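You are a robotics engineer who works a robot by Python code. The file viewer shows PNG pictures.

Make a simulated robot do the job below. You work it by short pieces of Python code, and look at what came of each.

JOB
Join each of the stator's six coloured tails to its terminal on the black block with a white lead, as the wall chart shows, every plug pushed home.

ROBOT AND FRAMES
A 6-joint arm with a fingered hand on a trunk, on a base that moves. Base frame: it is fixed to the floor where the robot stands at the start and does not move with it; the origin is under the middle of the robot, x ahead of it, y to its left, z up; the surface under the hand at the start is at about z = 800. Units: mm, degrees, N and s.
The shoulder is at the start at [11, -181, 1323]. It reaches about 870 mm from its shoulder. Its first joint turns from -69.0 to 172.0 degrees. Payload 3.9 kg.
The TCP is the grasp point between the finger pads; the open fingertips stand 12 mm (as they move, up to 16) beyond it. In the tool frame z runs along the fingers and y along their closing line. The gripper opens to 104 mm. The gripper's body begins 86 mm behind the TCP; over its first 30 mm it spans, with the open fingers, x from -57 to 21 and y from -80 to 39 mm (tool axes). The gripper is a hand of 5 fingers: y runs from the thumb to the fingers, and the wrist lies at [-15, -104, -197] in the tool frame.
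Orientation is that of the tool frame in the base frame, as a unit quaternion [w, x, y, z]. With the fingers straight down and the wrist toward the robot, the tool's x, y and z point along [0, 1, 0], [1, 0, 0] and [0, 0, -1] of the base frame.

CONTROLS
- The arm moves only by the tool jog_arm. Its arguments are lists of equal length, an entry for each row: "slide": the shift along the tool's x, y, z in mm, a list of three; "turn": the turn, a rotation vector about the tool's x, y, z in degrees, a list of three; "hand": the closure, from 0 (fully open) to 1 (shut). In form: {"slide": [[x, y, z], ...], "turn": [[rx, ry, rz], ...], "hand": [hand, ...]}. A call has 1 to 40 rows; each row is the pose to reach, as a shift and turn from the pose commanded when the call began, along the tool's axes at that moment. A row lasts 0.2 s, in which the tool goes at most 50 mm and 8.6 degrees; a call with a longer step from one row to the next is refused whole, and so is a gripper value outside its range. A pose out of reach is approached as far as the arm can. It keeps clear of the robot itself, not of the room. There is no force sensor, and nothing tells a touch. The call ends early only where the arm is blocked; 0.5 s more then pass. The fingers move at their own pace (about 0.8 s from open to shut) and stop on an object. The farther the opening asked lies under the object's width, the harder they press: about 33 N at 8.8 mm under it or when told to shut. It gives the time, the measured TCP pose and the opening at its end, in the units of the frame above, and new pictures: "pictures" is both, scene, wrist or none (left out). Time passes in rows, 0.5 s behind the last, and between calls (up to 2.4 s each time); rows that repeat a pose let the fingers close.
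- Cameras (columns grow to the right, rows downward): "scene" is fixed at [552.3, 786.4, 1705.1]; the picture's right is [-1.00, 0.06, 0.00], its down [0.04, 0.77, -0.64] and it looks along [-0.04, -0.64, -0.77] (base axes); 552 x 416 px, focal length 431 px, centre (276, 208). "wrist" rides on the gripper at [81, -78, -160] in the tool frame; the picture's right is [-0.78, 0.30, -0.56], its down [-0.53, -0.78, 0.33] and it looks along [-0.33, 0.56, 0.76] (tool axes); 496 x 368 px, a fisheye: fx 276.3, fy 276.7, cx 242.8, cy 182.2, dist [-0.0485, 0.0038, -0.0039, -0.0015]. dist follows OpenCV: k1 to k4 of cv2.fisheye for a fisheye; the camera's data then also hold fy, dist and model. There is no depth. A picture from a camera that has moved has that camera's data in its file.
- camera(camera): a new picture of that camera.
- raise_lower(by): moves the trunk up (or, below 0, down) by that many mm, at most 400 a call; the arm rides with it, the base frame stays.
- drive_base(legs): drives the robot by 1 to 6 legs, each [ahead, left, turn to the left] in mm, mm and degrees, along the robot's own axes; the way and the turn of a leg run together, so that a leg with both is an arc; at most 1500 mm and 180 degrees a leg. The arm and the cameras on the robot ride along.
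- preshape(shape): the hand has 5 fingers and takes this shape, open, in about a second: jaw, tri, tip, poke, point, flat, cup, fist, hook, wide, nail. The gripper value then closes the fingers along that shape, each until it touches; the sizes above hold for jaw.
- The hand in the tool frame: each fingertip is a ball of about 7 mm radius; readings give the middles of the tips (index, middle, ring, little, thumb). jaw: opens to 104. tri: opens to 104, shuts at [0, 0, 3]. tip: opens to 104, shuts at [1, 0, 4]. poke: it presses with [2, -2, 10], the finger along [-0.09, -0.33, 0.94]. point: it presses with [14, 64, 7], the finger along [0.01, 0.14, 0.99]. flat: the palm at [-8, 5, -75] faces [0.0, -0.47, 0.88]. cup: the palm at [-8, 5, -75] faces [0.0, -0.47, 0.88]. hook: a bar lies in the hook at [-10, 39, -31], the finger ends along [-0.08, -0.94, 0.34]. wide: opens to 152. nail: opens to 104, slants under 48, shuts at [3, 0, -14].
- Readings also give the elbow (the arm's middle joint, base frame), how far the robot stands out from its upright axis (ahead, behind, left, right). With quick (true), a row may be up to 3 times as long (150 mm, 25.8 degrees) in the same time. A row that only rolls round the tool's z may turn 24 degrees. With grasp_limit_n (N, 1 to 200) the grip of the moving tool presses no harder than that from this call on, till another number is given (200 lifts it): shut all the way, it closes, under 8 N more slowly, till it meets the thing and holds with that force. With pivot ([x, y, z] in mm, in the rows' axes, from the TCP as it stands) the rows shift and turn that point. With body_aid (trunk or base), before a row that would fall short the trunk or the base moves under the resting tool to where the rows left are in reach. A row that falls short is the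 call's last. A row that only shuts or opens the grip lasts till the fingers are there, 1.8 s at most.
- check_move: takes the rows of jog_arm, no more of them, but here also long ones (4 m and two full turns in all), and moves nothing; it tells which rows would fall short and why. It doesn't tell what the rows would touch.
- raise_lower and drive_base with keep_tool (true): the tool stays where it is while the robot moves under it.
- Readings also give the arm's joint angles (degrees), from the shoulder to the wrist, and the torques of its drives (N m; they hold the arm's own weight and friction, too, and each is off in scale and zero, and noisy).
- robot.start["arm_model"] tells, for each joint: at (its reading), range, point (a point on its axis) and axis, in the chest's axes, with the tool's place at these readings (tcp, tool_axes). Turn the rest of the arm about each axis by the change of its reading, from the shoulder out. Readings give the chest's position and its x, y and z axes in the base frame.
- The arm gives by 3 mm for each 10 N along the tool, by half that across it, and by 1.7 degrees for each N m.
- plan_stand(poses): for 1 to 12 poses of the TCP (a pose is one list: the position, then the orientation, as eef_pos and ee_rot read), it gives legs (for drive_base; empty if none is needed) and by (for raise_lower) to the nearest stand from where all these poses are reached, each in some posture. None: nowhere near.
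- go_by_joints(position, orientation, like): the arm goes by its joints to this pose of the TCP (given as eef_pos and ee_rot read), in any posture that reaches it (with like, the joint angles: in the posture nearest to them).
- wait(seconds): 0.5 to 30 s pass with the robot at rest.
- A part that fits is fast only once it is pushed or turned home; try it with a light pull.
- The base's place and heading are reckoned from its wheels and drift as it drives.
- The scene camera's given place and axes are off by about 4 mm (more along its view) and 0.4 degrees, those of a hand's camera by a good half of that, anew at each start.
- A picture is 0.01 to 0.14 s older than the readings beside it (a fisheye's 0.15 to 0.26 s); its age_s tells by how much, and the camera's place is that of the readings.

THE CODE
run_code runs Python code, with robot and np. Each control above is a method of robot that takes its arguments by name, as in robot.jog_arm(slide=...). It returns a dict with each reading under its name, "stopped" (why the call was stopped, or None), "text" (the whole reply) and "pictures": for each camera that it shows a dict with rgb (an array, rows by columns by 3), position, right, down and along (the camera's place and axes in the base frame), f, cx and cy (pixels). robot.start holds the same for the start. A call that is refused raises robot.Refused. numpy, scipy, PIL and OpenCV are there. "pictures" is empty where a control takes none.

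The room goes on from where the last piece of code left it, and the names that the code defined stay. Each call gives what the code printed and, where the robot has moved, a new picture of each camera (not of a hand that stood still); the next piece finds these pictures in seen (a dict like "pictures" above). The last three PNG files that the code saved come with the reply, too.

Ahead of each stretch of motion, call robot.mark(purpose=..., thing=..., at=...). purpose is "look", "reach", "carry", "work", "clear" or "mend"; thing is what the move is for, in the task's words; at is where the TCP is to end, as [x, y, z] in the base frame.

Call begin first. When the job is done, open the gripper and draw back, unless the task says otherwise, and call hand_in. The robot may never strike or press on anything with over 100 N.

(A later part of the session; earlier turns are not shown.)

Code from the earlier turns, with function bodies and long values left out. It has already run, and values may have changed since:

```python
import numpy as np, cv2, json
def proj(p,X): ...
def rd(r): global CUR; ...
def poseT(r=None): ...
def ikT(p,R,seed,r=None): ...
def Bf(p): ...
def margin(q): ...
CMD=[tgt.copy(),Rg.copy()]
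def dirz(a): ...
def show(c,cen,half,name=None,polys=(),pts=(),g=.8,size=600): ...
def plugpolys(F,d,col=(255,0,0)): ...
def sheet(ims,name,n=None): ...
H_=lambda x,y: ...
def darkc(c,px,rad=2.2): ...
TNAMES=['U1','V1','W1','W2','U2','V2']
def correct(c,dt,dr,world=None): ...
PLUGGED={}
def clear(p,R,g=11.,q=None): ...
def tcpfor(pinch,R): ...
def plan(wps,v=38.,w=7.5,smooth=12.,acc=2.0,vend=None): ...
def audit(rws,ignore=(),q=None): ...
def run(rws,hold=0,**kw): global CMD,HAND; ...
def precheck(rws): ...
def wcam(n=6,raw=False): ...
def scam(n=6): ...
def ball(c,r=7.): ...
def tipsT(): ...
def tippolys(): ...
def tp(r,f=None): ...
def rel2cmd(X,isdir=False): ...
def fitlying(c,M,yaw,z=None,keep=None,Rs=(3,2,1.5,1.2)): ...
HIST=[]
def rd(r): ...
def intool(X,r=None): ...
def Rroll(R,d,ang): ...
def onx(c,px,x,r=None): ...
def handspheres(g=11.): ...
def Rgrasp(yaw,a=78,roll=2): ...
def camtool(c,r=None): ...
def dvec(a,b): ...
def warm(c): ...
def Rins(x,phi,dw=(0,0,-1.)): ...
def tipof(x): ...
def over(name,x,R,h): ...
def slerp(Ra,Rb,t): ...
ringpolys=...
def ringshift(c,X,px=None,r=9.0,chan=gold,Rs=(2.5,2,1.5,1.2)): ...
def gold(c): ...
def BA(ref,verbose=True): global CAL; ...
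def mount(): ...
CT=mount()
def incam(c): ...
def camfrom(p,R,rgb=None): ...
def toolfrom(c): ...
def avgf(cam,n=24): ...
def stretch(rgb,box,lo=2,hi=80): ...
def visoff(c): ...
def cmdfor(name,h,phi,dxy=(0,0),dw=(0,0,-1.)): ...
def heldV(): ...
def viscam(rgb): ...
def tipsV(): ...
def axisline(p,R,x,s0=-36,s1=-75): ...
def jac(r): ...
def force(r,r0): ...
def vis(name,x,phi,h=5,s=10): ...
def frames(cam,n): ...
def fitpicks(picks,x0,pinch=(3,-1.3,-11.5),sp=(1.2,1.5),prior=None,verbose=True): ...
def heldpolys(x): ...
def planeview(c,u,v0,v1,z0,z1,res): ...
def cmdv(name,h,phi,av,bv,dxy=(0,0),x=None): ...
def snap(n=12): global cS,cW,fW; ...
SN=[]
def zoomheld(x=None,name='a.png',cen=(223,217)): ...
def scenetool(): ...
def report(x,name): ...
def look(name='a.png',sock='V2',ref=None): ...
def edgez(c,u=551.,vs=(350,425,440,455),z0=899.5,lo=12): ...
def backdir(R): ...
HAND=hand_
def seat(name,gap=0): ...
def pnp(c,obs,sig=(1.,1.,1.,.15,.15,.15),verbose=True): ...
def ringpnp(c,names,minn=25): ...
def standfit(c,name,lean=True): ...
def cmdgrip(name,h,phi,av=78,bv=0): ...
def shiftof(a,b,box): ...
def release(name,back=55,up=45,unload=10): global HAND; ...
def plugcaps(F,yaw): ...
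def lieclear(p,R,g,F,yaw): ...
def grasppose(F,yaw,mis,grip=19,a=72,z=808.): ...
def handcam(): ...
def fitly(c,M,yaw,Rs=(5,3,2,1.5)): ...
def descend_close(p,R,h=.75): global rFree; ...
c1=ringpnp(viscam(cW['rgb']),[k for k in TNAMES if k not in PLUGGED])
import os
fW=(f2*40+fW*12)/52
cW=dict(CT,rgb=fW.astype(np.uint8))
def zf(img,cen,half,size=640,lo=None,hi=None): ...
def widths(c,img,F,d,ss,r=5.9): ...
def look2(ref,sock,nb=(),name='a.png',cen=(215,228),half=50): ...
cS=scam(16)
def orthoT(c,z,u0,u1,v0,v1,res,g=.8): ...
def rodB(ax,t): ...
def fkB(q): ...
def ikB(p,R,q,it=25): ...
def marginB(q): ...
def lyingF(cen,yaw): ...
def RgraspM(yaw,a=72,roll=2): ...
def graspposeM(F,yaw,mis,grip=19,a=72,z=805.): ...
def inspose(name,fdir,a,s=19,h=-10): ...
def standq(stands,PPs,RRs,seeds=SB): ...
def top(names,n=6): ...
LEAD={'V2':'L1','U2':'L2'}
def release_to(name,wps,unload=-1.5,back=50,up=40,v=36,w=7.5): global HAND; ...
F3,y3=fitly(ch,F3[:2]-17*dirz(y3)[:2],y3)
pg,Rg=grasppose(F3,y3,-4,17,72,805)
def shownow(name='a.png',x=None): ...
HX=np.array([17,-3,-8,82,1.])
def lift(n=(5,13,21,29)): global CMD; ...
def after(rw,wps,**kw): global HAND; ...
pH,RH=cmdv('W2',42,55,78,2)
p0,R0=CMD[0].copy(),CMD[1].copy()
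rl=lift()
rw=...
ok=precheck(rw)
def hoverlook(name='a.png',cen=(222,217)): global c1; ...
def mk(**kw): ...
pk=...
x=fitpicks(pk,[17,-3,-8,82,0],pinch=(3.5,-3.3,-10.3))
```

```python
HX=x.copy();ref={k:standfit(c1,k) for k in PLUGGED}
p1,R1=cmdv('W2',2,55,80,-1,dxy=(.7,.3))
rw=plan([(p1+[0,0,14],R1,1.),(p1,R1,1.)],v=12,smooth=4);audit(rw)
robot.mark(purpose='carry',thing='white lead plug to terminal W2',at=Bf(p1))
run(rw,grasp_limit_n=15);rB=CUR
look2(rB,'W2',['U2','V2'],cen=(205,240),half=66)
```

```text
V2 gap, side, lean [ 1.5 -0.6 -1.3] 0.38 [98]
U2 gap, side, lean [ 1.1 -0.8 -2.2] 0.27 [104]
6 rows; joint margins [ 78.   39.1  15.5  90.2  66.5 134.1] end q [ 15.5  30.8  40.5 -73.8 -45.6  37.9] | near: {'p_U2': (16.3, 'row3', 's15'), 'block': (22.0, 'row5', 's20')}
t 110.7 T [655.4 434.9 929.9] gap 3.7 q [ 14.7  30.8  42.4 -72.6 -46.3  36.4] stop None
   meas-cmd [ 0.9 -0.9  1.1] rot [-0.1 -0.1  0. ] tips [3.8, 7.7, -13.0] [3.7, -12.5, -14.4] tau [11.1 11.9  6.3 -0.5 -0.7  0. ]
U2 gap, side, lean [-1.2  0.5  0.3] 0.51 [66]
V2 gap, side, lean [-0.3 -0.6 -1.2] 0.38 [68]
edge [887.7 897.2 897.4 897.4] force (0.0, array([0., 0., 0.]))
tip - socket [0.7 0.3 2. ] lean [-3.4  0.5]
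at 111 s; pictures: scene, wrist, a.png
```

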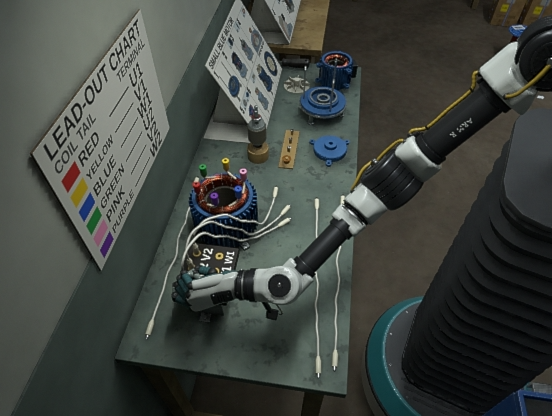

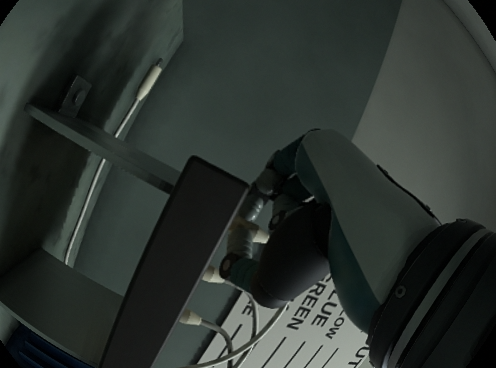

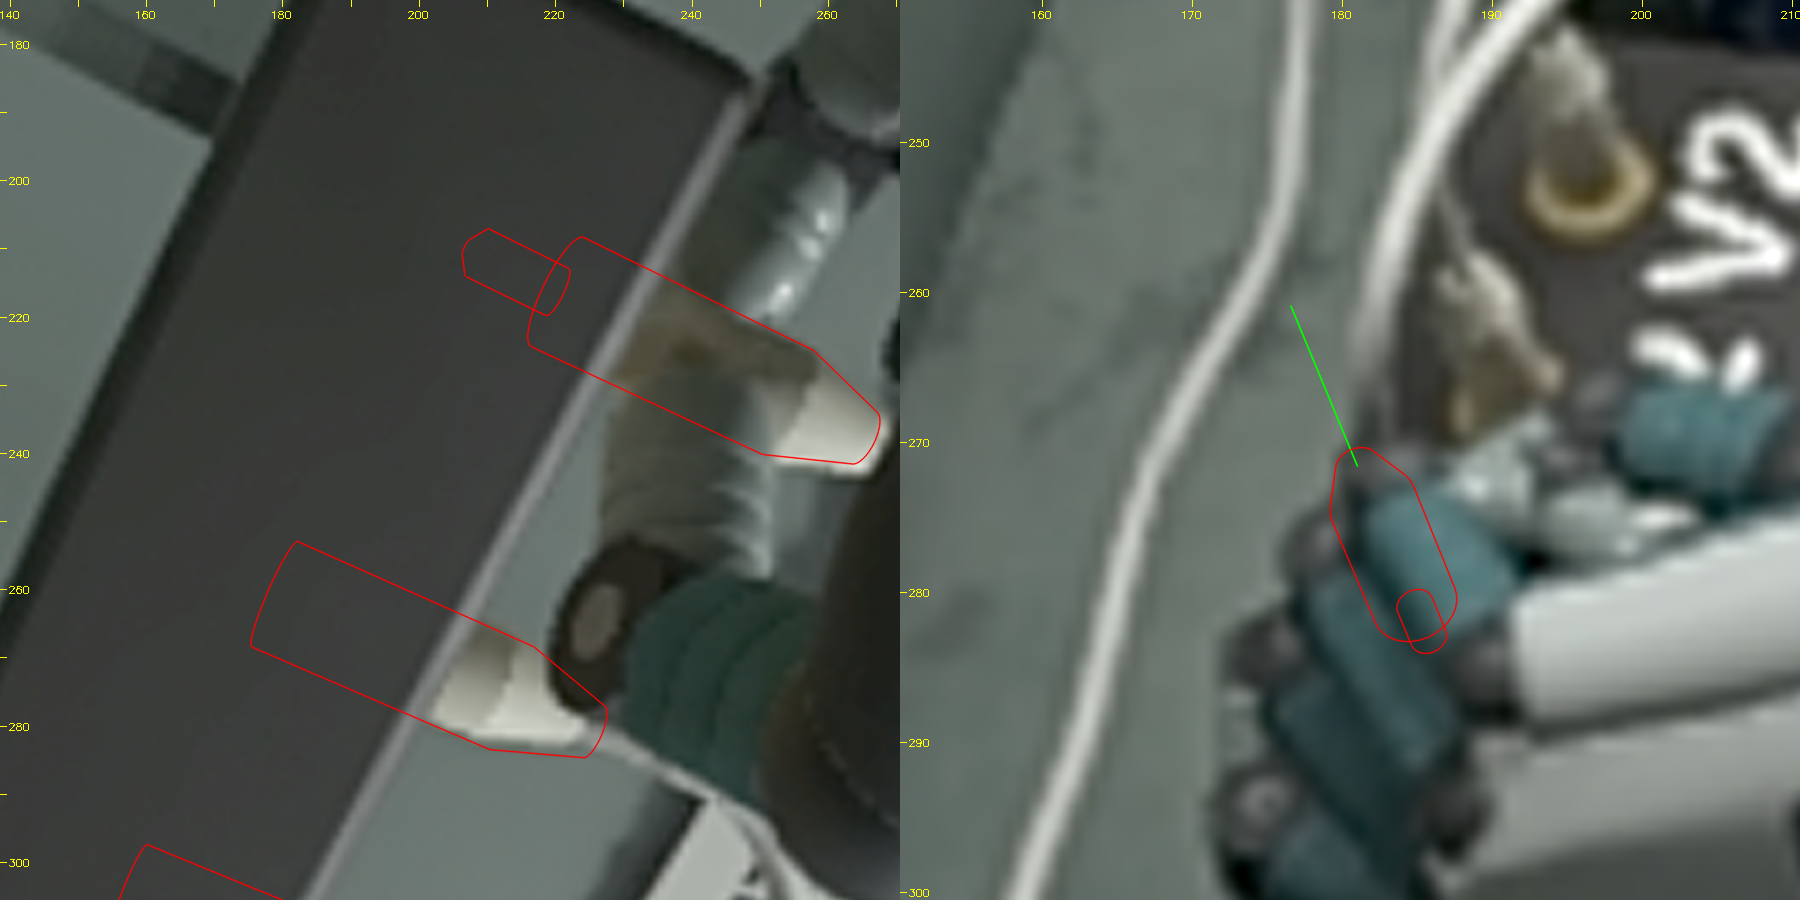

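```python
p2=CMD[0]+[-.6,0,0];R2=CMD[1].copy()
robot.mark(purpose='work',thing='push the plug home in W2',at=Bf(p2-[0,0,27]))
run([(p2-[0,0,z],R2,1.) for z in (2,5,8,11,14)],grasp_limit_n=25)
look2(rB,'W2',[],cen=(235,240))
```

```text
t 112.1 T [654.5 436.  919.9] gap 3.0 q [ 16.6  30.3  37.7 -76.7 -45.4  40.7] stop None
   meas-cmd [0.5 0.1 5.1] rot [ 0.  -0.2  0. ] tips [4.0, 7.0, -13.4] [2.3, -12.5, -15.6] tau [7.4 8.2 3.  0.8 0.4 0.3]
edge [887.7 894.6 894.7 894.6] force (9.3, array([-1.5,  0.7,  9.5]))
tip - socket [  0.1   0.3 -12. ] lean [-3.4  0.5]
at 112 s; pictures: scene, wrist, a.png
```

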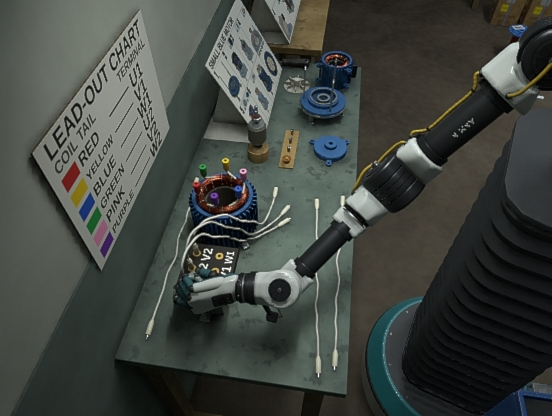

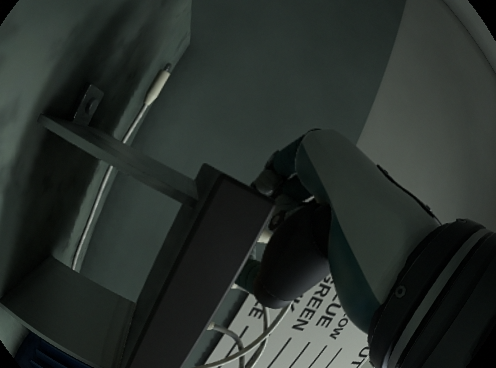

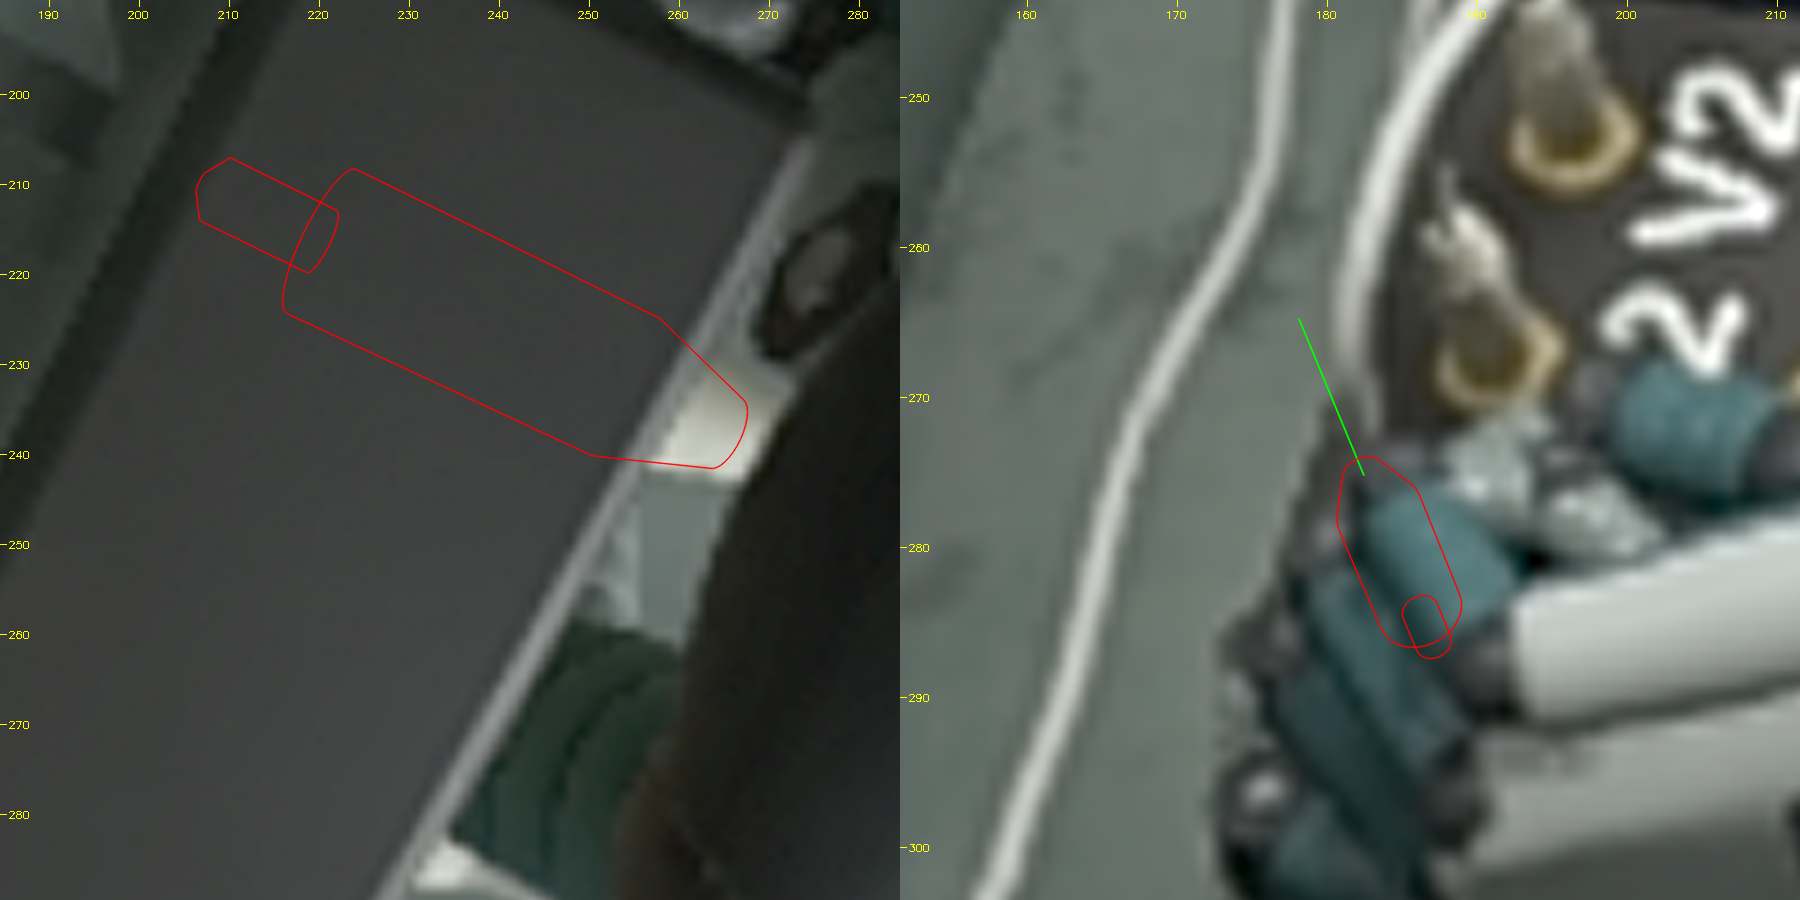

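```python
def pushpull(name,steps,pull=15.5,minforce=15.5):
    p2,R2=CMD[0].copy(),CMD[1].copy();z0=poseT()[0][2]
    robot.mark(purpose='work',thing='push the plug home in '+name,at=Bf(p2-[0,0,steps[-1]]))
    run([(p2-[0,0,z],R2,1.) for z in steps],grasp_limit_n=30);f=force(CUR,rB);z1=poseT()[0][2];print('travel',z0-z1,'force',f)
    if f[0]>minforce and z0-z1>4:
        p2=CMD[0].copy();robot.mark(purpose='work',thing='light pull on the plug in '+name,at=Bf(p2+[0,0,pull]))
        run([(p2+[0,0,z*pull],R2,1.) for z in (.33,.72,1)]);print('rose',poseT()[0][2]-z1)
pushpull('W2',(2,5,8,11,13))
look2(rB,'W2',[],cen=(235,240))
```

```text
t 113.4 T [655.4 435.6 913.1] gap 1.7 q [ 18.5  30.   32.9 -80.8 -44.4  45.2] stop None
   meas-cmd [ 1.4 -0.3 11.3] rot [ 0.2 -0.5  0.1] tips [4.0, 7.6, -12.4] [-1.4, -12.8, -14.7] tau [3.8 3.  0.9 1.8 2.3 0.7]
travel 6.7999999999999545 force (19.2, array([-2.2, -1.3, 19.8]))
t 114.5 T [654.7 434.5 914.9] gap 1.7 q [ 16.   30.2  38.4 -76.  -45.4  40.3] stop None
   meas-cmd [ 0.7 -1.4 -2.4] rot [-0.1  0.2  0. ] tips [4.3, 7.7, -12.9] [1.7, -12.0, -14.9] tau [13.2 14.1  8.1 -1.2 -1.3 -0.1]
rose 1.7999999999999545
edge [887.7 901.1 901.3 901.1] force (-5.0, array([ 0.6, -0.3, -5.1]))
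tip - socket [ 0.1  0.3 -9.5] lean [-3.4  0.5]
at 115 s; pictures: scene, wrist, a.png
```

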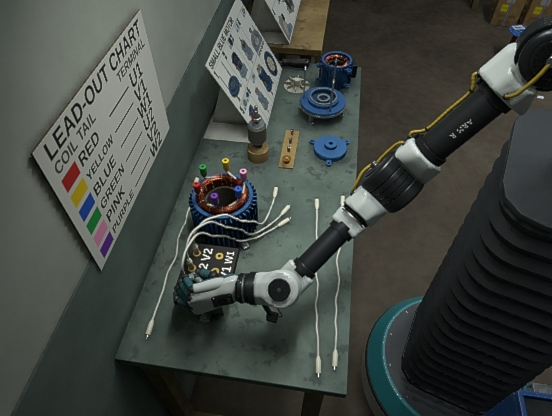

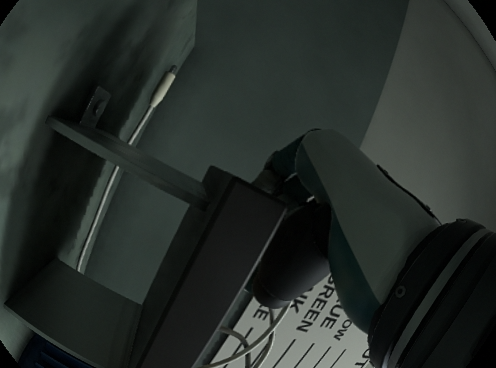

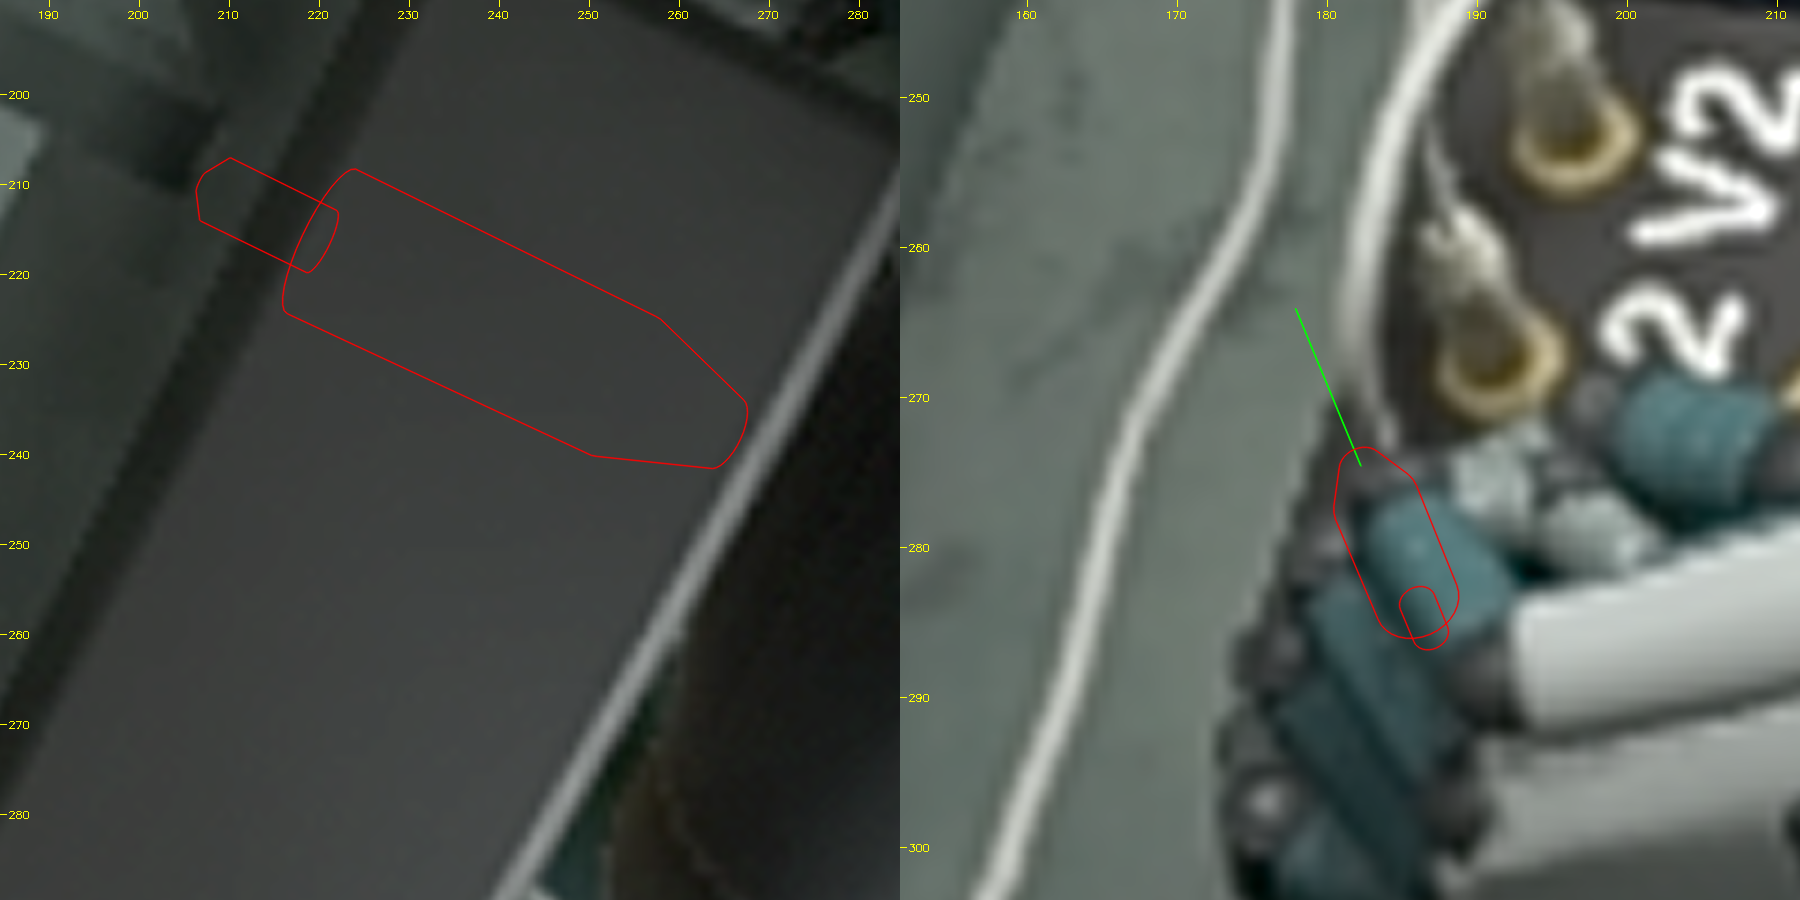

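```python
PLUGGED['W2']=1;LEAD['W2']='L3'
run(release('W2',unload=-2.5,up=52),grasp_limit_n=15)
snap(12);c2=ringpnp(viscam(cW['rgb']),[k for k in TNAMES if k not in PLUGGED],minn=15)
for k in PLUGGED: standfit(c2,k)
sheet([show(c2,proj(c2,CAL['pts']['U2']+[0,0,15]),70,polys=sum([seat(k,.5) for k in PLUGGED],[]),size=800,g=.6),cv2.resize(orthoT(cS,807,270,670,20,420,.5),(800,800))],'a.png')
F4,y4=fitly(cS,(347,539),96,Rs=(2.5,2,1.5));F5,y5=fitly(cS,(313,521),90,Rs=(2.5,2,1.5))
for mis in (-35,-30,-25,-20,25,35):
    o=[]
    for grip in (13,15,17,19):
        p,R=grasppose(F4,y4,mis,grip,72,805);o.append((lieclear(p,R,26,F5,y5),lieclear(p,R,12,F5,y5)[0]))
    q,e=ikT(p,R,[0,5,0,80,-30,-60,100]);print(mis,o,margin(q).min().round(1))
```

```text
9 rows; joint margins [ 77.9  36.5  11.2  86.2  60.9 129.7] end q [ 11.9  27.2  57.9 -65.2 -54.1  22.3] | near: {'block': (7.9, 'row2', 's20'), 'p_U2': (15.4, 'row2', 's14')}
t 117.3 T [609.5 466.8 967.1] gap 24.5 q [ 11.6  27.3  58.9 -64.6 -54.5  21.4] stop None
   meas-cmd [ 0.7 -0.5  0.3] rot [-0.1  0.1  0. ] tips [1.9, 19.7, -13.7] [2.4, -19.4, -15.3] tau [10.4 10.1  7.  -0.7 -0.5 -0. ]
pnp [ 0.06  0.68 -1.03  0.03  0.01 -0.02] res [-0.3  0.2  0.4 -1.4 -0.3  0.8]
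V2 gap, side, lean [ 1.8 -0.  -0.6] 0.3 [79]
U2 gap, side, lean [ 1.9 -0.1 -1.9] 0.31 [89]
W2 gap, side, lean [ 1.7  0.  -2.2] 0.31 [92]
lying [347.9 537.7  95.7] 0.74 [48]
lying [313.9 518.3  89. ] 0.62 [49]
-35 [((2.8, 14, 0), 2.4), ((0.9, 14, 0), 0.5), ((-0.9, 14, 0), -1.3), ((-2.7, 14, 0), -3.1)] 8.2
-30 [((-0.1, 14, 0), -0.4), ((-2.0, 14, 0), -2.3), ((-3.9, 14, 0), -4.1), ((-5.6, 14, 0), -5.9)] 7.6
-25 [((-3.0, 14, 0), -3.2), ((-4.9, 14, 0), -5.0), ((-6.8, 14, 0), -6.8), ((-8.5, 14, 0), -8.1)] 7.3
-20 [((-5.8, 14, 0), -5.8), ((-7.8, 14, 0), -7.4), ((-9.6, 14, 0), -8.4), ((-9.3, 14, 0), -8.1)] 7.1
25 [((-10.6, 15, 4), -9.3), ((-11.3, 15, 5), -9.2), ((-11.7, 15, 5), -8.4), ((-10.9, 15, 5), -8.7)] 16.2
35 [((-10.1, 15, 5), -5.5), ((-10.1, 15, 6), -5.6), ((-10.3, 15, 6), -5.3), ((-9.6, 15, 6), -4.9)] 19.8
at 117 s; pictures: scene, wrist, a.png
```

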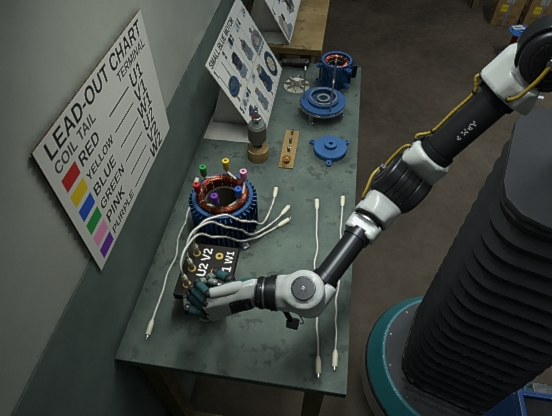

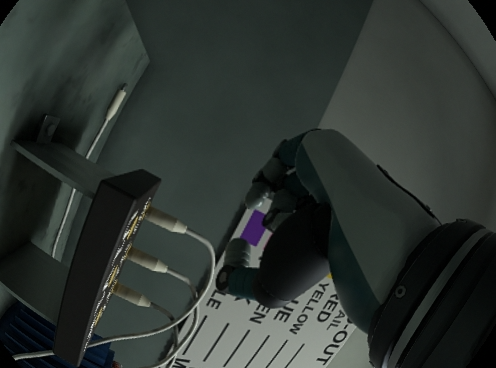

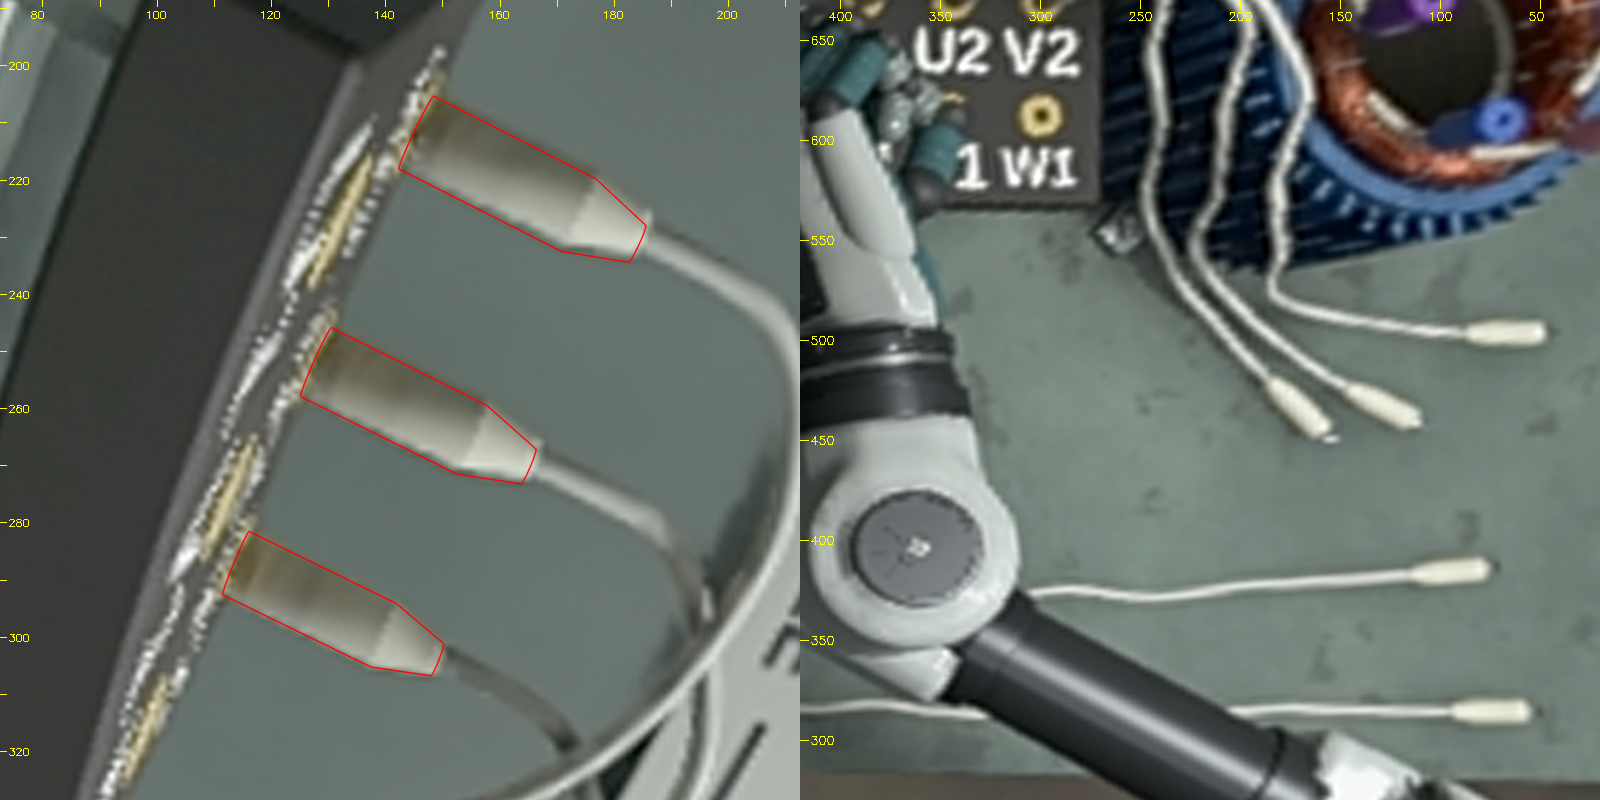

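```python
for i,s in enumerate(SN):
    p,R=s['cmd'];print(i,s['r']['time'],p,'yaw',round(np.degrees(np.arctan2(R[1,1],R[0,1]))+90),'gap',s['r']['finger_gap'])
for h in HIST:
    if 30<h['time']<47: p,R=poseT(h);print(h['time'],p,round(np.degrees(np.arctan2(R[1,1],R[0,1]))+90),h['finger_gap'],h['shape'])
print({k:v for k,v in CAL['pts'].items() if k[0] in 'LR'})
```

```text
0 51.7 [653.7 351.8 928.6] yaw 145 gap 4.8
1 52.2 [653.7 351.8 928.6] yaw 145 gap 4.8
2 52.8 [653.7 351.8 928.6] yaw 145 gap 4.8
3 53.4 [653.7 351.8 928.6] yaw 145 gap 4.8
4 53.4 [653.7 351.8 928.6] yaw 145 gap 4.8
5 55.4 [655.3 353.1 920.6] yaw 145 gap 4.9
6 56.8 [655.3 353.1 916.6] yaw 145 gap 4.7
7 58.3 [653.8 353.6 911.6] yaw 145 gap 4.3
8 60.0 [652.8 354.1 905.6] yaw 145 gap 4.3
9 61.9 [652.3 354.1 900.6] yaw 145 gap 3.6
10 63.0 [652.3 354.1 897.6] yaw 145 gap 3.4
11 64.1 [652.8 354.1 910.6] yaw 145 gap 2.8
12 66.3 [608.4 386.6 965.6] yaw 145 gap 24.2
13 69.5 [653.1 353.2 923.2] yaw 145 gap 4.1
14 71.1 [653.1 353.2 910.2] yaw 145 gap 4.1
15 74.0 [608.1 384.7 965.2] yaw 145 gap 24.5
16 77.8 [442.7 472.5 816.2] yaw 132 gap 26.3
17 81.0 [441.5 470.3 791.2] yaw 129 gap 5.8
18 83.2 [441.5 470.3 836.2] yaw 129 gap 3.1
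19 87.5 [655.8 393.9 974.4] yaw 145 gap 0.9
20 88.9 [655.2 395.7 938.9] yaw 145 gap 1.0
21 90.2 [655.2 396.2 925.9] yaw 145 gap 1.4
22 91.8 [655.2 396.2 910.4] yaw 145 gap 0.0
23 92.7 [655.2 396.2 925.4] yaw 145 gap 0.0
24 95.5 [610.3 428.  968.9] yaw 145 gap 23.6
25 99.3 [416.7 479.7 813.2] yaw 86 gap 24.2
26 102.3 [417.9 483.6 791.2] yaw 89 gap 5.5
27 108.6 [654.3 434.7 966.9] yaw 145 gap 3.7
28 110.7 [654.5 435.9 928.8] yaw 145 gap 3.7
29 112.1 [653.9 435.9 914.8] yaw 145 gap 3.0
30 114.5 [653.9 435.9 917.3] yaw 145 gap 1.7
31 117.3 [608.8 467.3 966.8] yaw 145 gap 24.5
30.2 [491.1 486.1 822.2] 93 23.3 nail
32.8 [494.2 485.4 793.5] 73 24.1 nail
34.8 [494.  484.7 793.3] 73 7.9 nail
36.4 [493.8 485.1 831.4] 73 6.7 nail
38.1 [485.8 485.6 860.1] 73 5.5 nail
42.6 [653.1 354.2 975.9] 145 5.3 nail
44.7 [651.2 354.3 928.1] 145 5.3 nail
46.4 [651.9 353.6 922.3] 145 5.2 nail
{'L0': array([722.9, 507.2, 807.8]), 'L1': array([490.1, 485.4, 807.8]), 'L2': array([448.3, 473.4, 807.8]), 'L3': array([412. , 477.4, 807.8]), 'L4': array([346.9, 539.5, 807.8]), 'L5': array([313.1, 520.4, 807.8]), 'R1': array([518.4,  43.2, 807.8]), 'R2': array([442.4,  30.6, 807.8]), 'R3': array([406.9,  35.6, 807.8]), 'R4': array([384.4,  97.8, 807.8]), 'R5': array([314.7,  77.5, 807.8])}
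at 117 s; pictures: none, as the robot has not moved
```

```python
fs=sorted(os.listdir('pics'),key=lambda f:os.path.getmtime('pics/'+f));print(len(fs),fs[:10],fs[-10:])
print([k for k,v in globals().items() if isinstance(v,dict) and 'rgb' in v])
```

```text
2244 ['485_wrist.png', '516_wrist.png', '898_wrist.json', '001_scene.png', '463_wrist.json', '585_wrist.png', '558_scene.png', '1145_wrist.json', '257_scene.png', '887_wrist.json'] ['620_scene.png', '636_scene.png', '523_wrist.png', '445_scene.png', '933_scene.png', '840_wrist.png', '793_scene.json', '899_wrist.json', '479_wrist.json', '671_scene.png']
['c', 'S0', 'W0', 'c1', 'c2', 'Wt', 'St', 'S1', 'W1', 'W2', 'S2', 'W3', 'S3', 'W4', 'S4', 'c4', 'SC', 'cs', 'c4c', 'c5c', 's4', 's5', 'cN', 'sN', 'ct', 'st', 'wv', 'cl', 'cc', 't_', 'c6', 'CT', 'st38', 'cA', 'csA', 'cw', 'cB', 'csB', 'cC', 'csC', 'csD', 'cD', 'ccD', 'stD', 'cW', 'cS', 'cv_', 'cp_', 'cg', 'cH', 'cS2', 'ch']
at 117 s; pictures: none, as the robot has not moved
```

```python
ims=[]
for k,v in list(globals().items()):
    if isinstance(v,dict) and 'rgb' in v and v['rgb'].shape[0]==368 and k in('cN','c6','ct','c5c','c4c','wv','cA','cc','t_','cp_','c4','W4'):
        im=show(v,(235,222),40,size=400,g=.6);cv2.putText(im,k,(150,380),0,1,(0,0,255),2);ims.append(im)
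sheet(ims,'a.png',4)
```

```text
at 117 s; pictures: a.png
```

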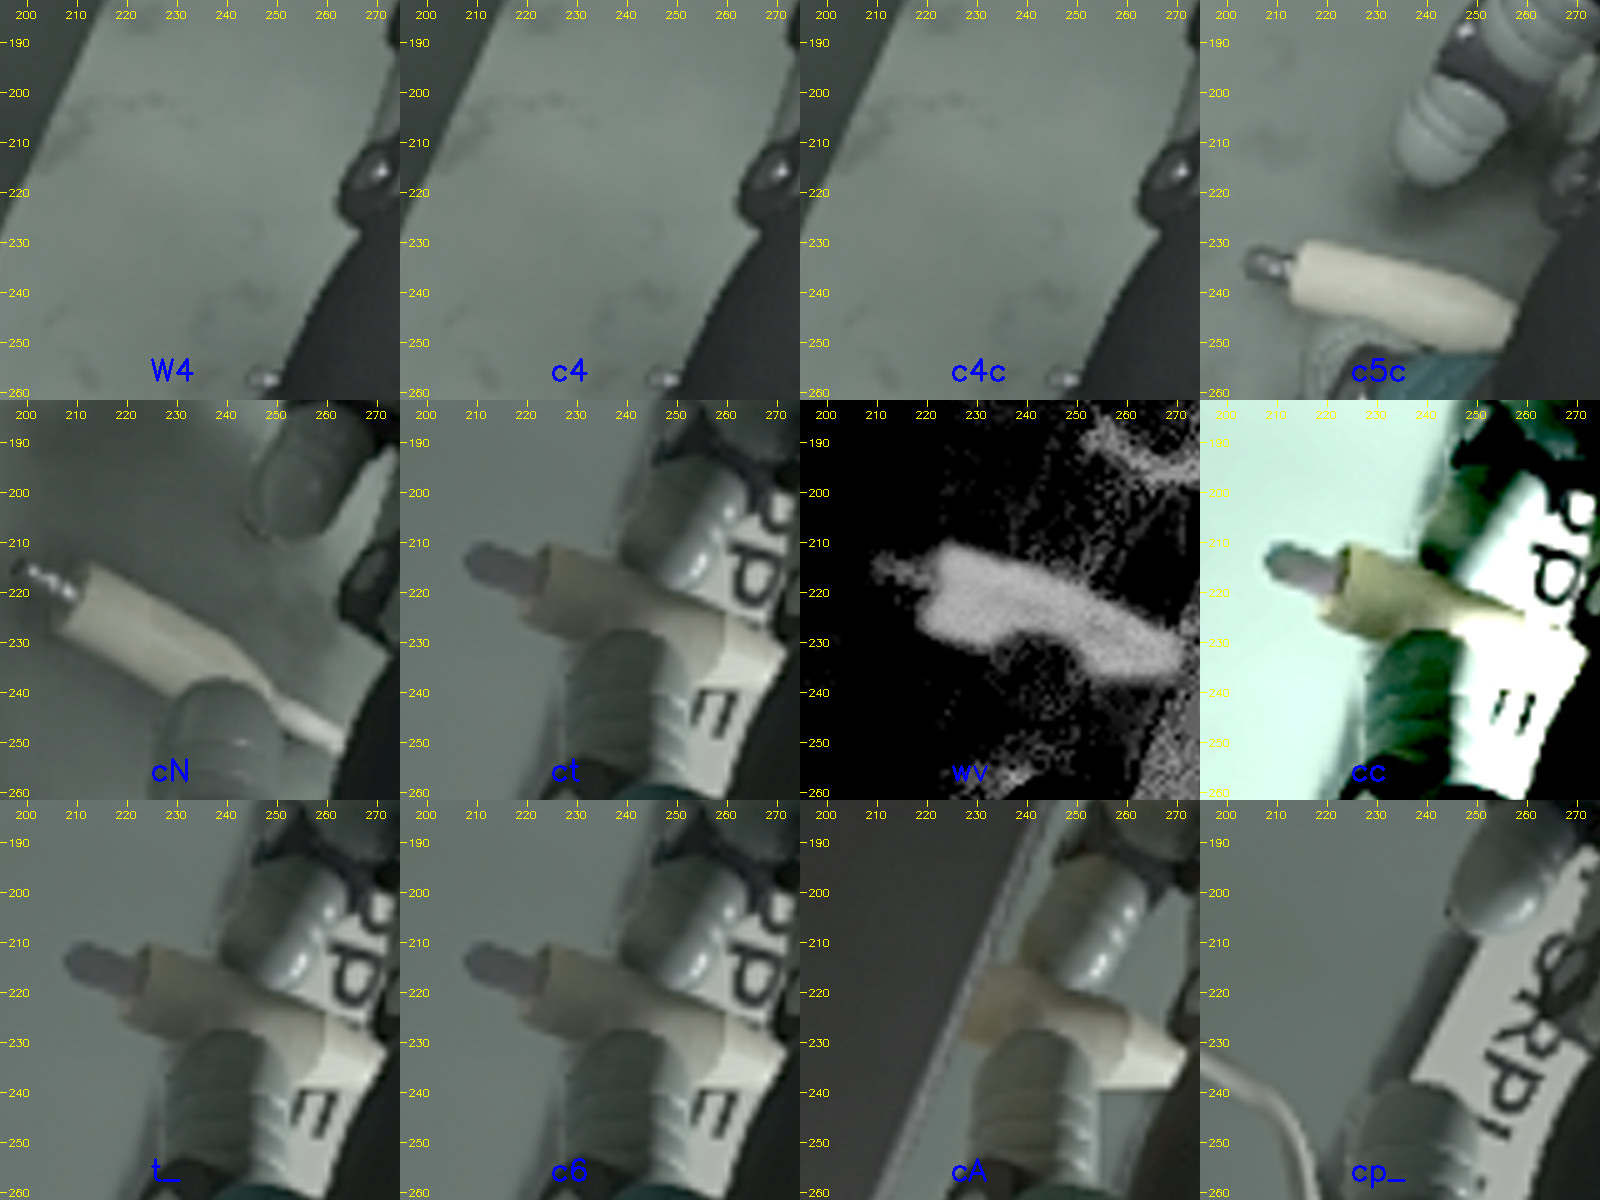

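```python
pg,Rg=grasppose(F4,y4,-38,17.5,72,805);ph=pg+[0,0,22];R0=CMD[1].copy()
print(lieclear(pg,Rg,26,F5,y5),lieclear(pg,Rg,26,F4,y4))
rw=plan([(np.array([470,505,935.]),slerp(R0,Rg,.55),.76),(ph+[8,-2,45],slerp(R0,Rg,.97),.75),(ph,Rg,.75)],v=38,w=8,smooth=14);audit(rw)
if precheck(rw):
    robot.mark(purpose='reach',thing='white lead, left plug (for W1)',at=Bf(pg))
    run(rw)
    ch=handcam();F4,y4=fitly(ch,F4[:2]-17*dirz(y4)[:2],y4);F5h,y5h=fitly(ch,F5[:2]-17*dirz(y5)[:2],y5)
    sheet([show(ch,(215,245),75,polys=plugpolys(F4,dirz(y4))+plugpolys(F5h,dirz(y5h)),size=900,g=.8)],'a.png')
```

```text
(0.4, 14, 0) (0.2, 31, 6)
18 rows; joint margins [71.8  8.3 32.8 99.2 27.1 54.8] end q [  5.8   2.1  75.8 -40.9 -78.5 117.2] | near: {'table': (19.4, 'row17', 's0')}
check: every row is in reach
t 121.6 T [352.  536.9 814. ] gap 25.7 q [  5.5   2.   76.8 -40.9 -79.1 117. ] stop None
   meas-cmd [ 0.9 -1.4  0.8] rot [ 0.1  0.  -0.1] tips [1.9, 19.7, -13.7] [1.7, -21.4, -14.7] tau [ 9.1  3.2  7.7 -1.3 -0.2 -0.1]
lying [346.9 541.2  94.4] 0.62 [105]
lying [312.7 518.3  98.8] 0.71 [78]
at 122 s; pictures: scene, wrist, a.png
```

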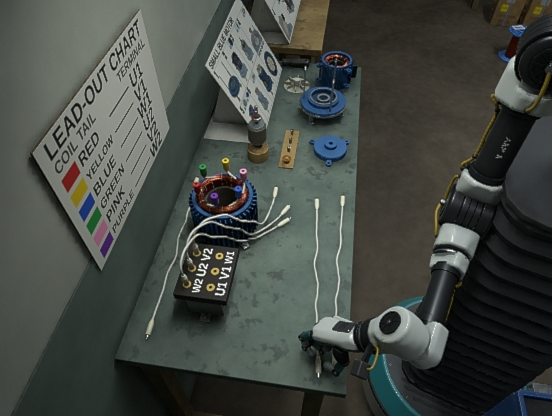

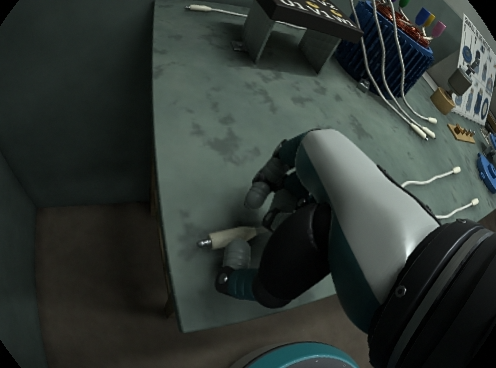

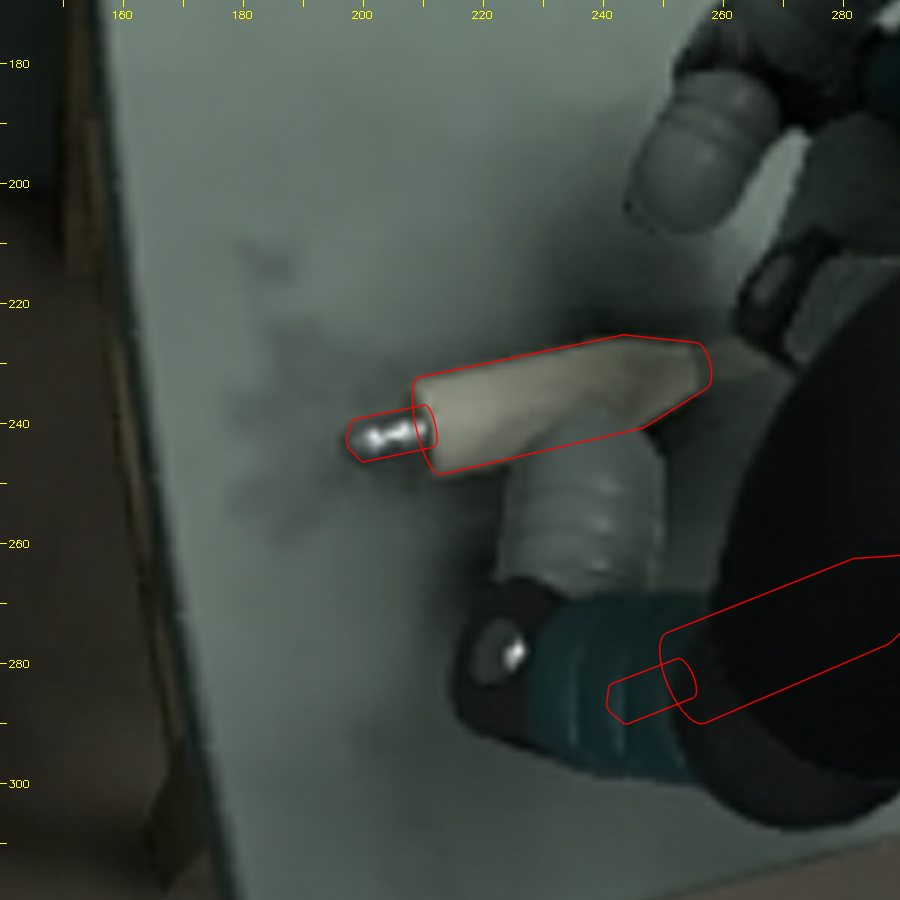

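```python
pg,Rg=grasppose(F4,y4,-37,18,72,805)
robot.mark(purpose='reach',thing='white lead, left plug (for W1)',at=Bf(pg))
descend_close(pg,Rg);snap(8)
shownow(x=np.array([19,-2.5,-5,72,-3.]))
```

```text
t 124.1 T [349.4 541.  793.7] gap 9.0 q [  6.6   1.6  71.3 -41.9 -75.8 119.9] stop None
   meas-cmd [-0.8 -0.3  2.5] rot [0.1 0.  0.2] tips [3.9, 10.1, -13.5] [2.3, -14.1, -15.4] tau [ 8.6  2.9  6.5 -1.2 -0.4 -0.1]
force (1.8, array([-0.9,  0.5,  2.1]))
at 124 s; pictures: scene, wrist, a.png
```

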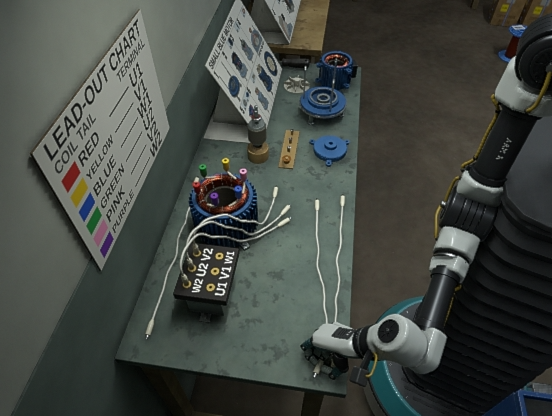

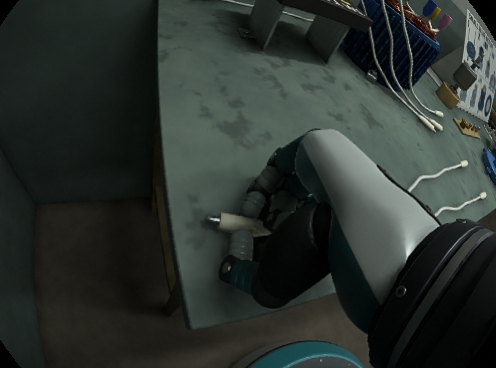

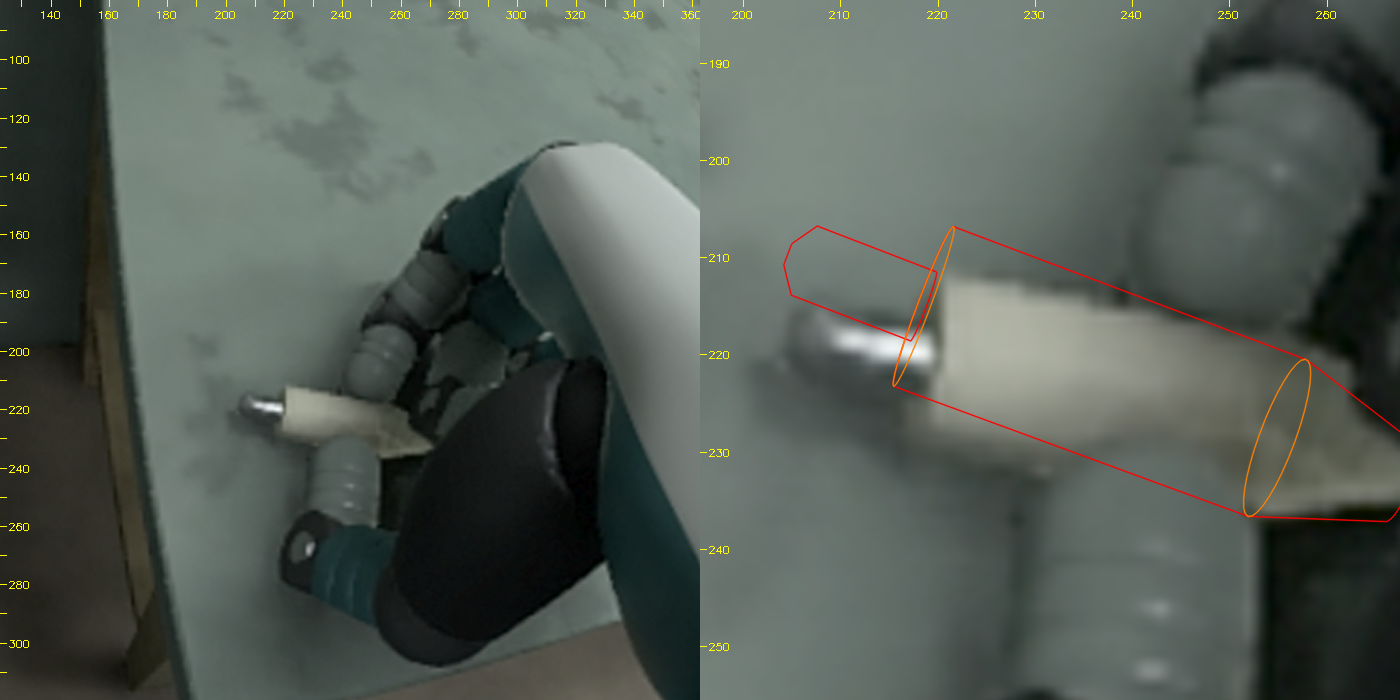

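```python
HX=np.array([18,-4,-7.5,82,-3.]);OFF=(np.array([-.5,.3,.7]),np.eye(3))
PHI=42
pH,RH=cmdv('W1',42,PHI,78,-2);p0,R0=CMD[0].copy(),CMD[1].copy()
rw=after(lift(),[(p0+[14,-14,95],slerp(R0,RH,.15),1.),(np.array([470,450,960.]),slerp(R0,RH,.62),1.),(pH+[-20,14,10],slerp(R0,RH,.96),1.),(pH,RH,1.)],v=34,w=7.5,smooth=16)
audit(rw);ok=precheck(rw)
print([np.round(p+R@tipof(HX)).tolist() for p,R,h in rw[8:]])
robot.mark(purpose='carry',thing='white lead plug to terminal W1',at=Bf(pH))
if ok:
    run(rw[:4],grasp_limit_n=5)
    if 2.5<CUR['finger_gap']<11:
        run(rw[4:],grasp_limit_n=15)
snap(30);rA=CUR
hoverlook()
```

```text
22 rows; joint margins [ 64.6   8.4  45.4 112.1  21.3  52.3] end q [ -1.4  34.   70.4 -51.6 -69.1  24.5] | near: {'table': (2.1, 'row0', 's0')}
check: every row is in reach
[[392.0, 538.0, 906.0], [404.0, 528.0, 913.0], [416.0, 517.0, 919.0], [429.0, 506.0, 926.0], [442.0, 495.0, 933.0], [454.0, 483.0, 940.0], [469.0, 469.0, 944.0], [488.0, 452.0, 946.0], [507.0, 434.0, 947.0], [526.0, 416.0, 948.0], [546.0, 398.0, 950.0], [566.0, 379.0, 950.0], [583.0, 364.0, 945.0], [589.0, 359.0, 942.0]]
t 126.1 T [351.5 540.8 820.5] gap 7.3 q [  6.2   1.8  77.  -41.1 -79.8 116.3] stop None
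   meas-cmd [ 1.4 -0.4  0.3] rot [0.1 0.  0.2] tips [3.9, 10.1, -13.5] [2.9, -13.6, -15.1] tau [10.2  3.2  7.5 -1.3 -0.2 -0. ]
t 130.2 T [600.  353.5 967.4] gap 4.8 q [ -1.9  33.9  71.8 -51.6 -69.9  23.6] stop None
   meas-cmd [ 0.2  0.4 -0.6] rot [-0.2  0.2  0.2] tips [4.0, 8.4, -13.1] [2.9, -13.6, -15.1] tau [ 7.  12.6  6.6 -0.9 -0.4 -0.1]
pnp [ 0.34  0.65 -0.34  0.03 -0.    0.  ] res [ 0.1  0.2 -0.1 -0.3]
[-0.2  0.9  0.3]
at 130 s; pictures: scene, wrist, a.png
```

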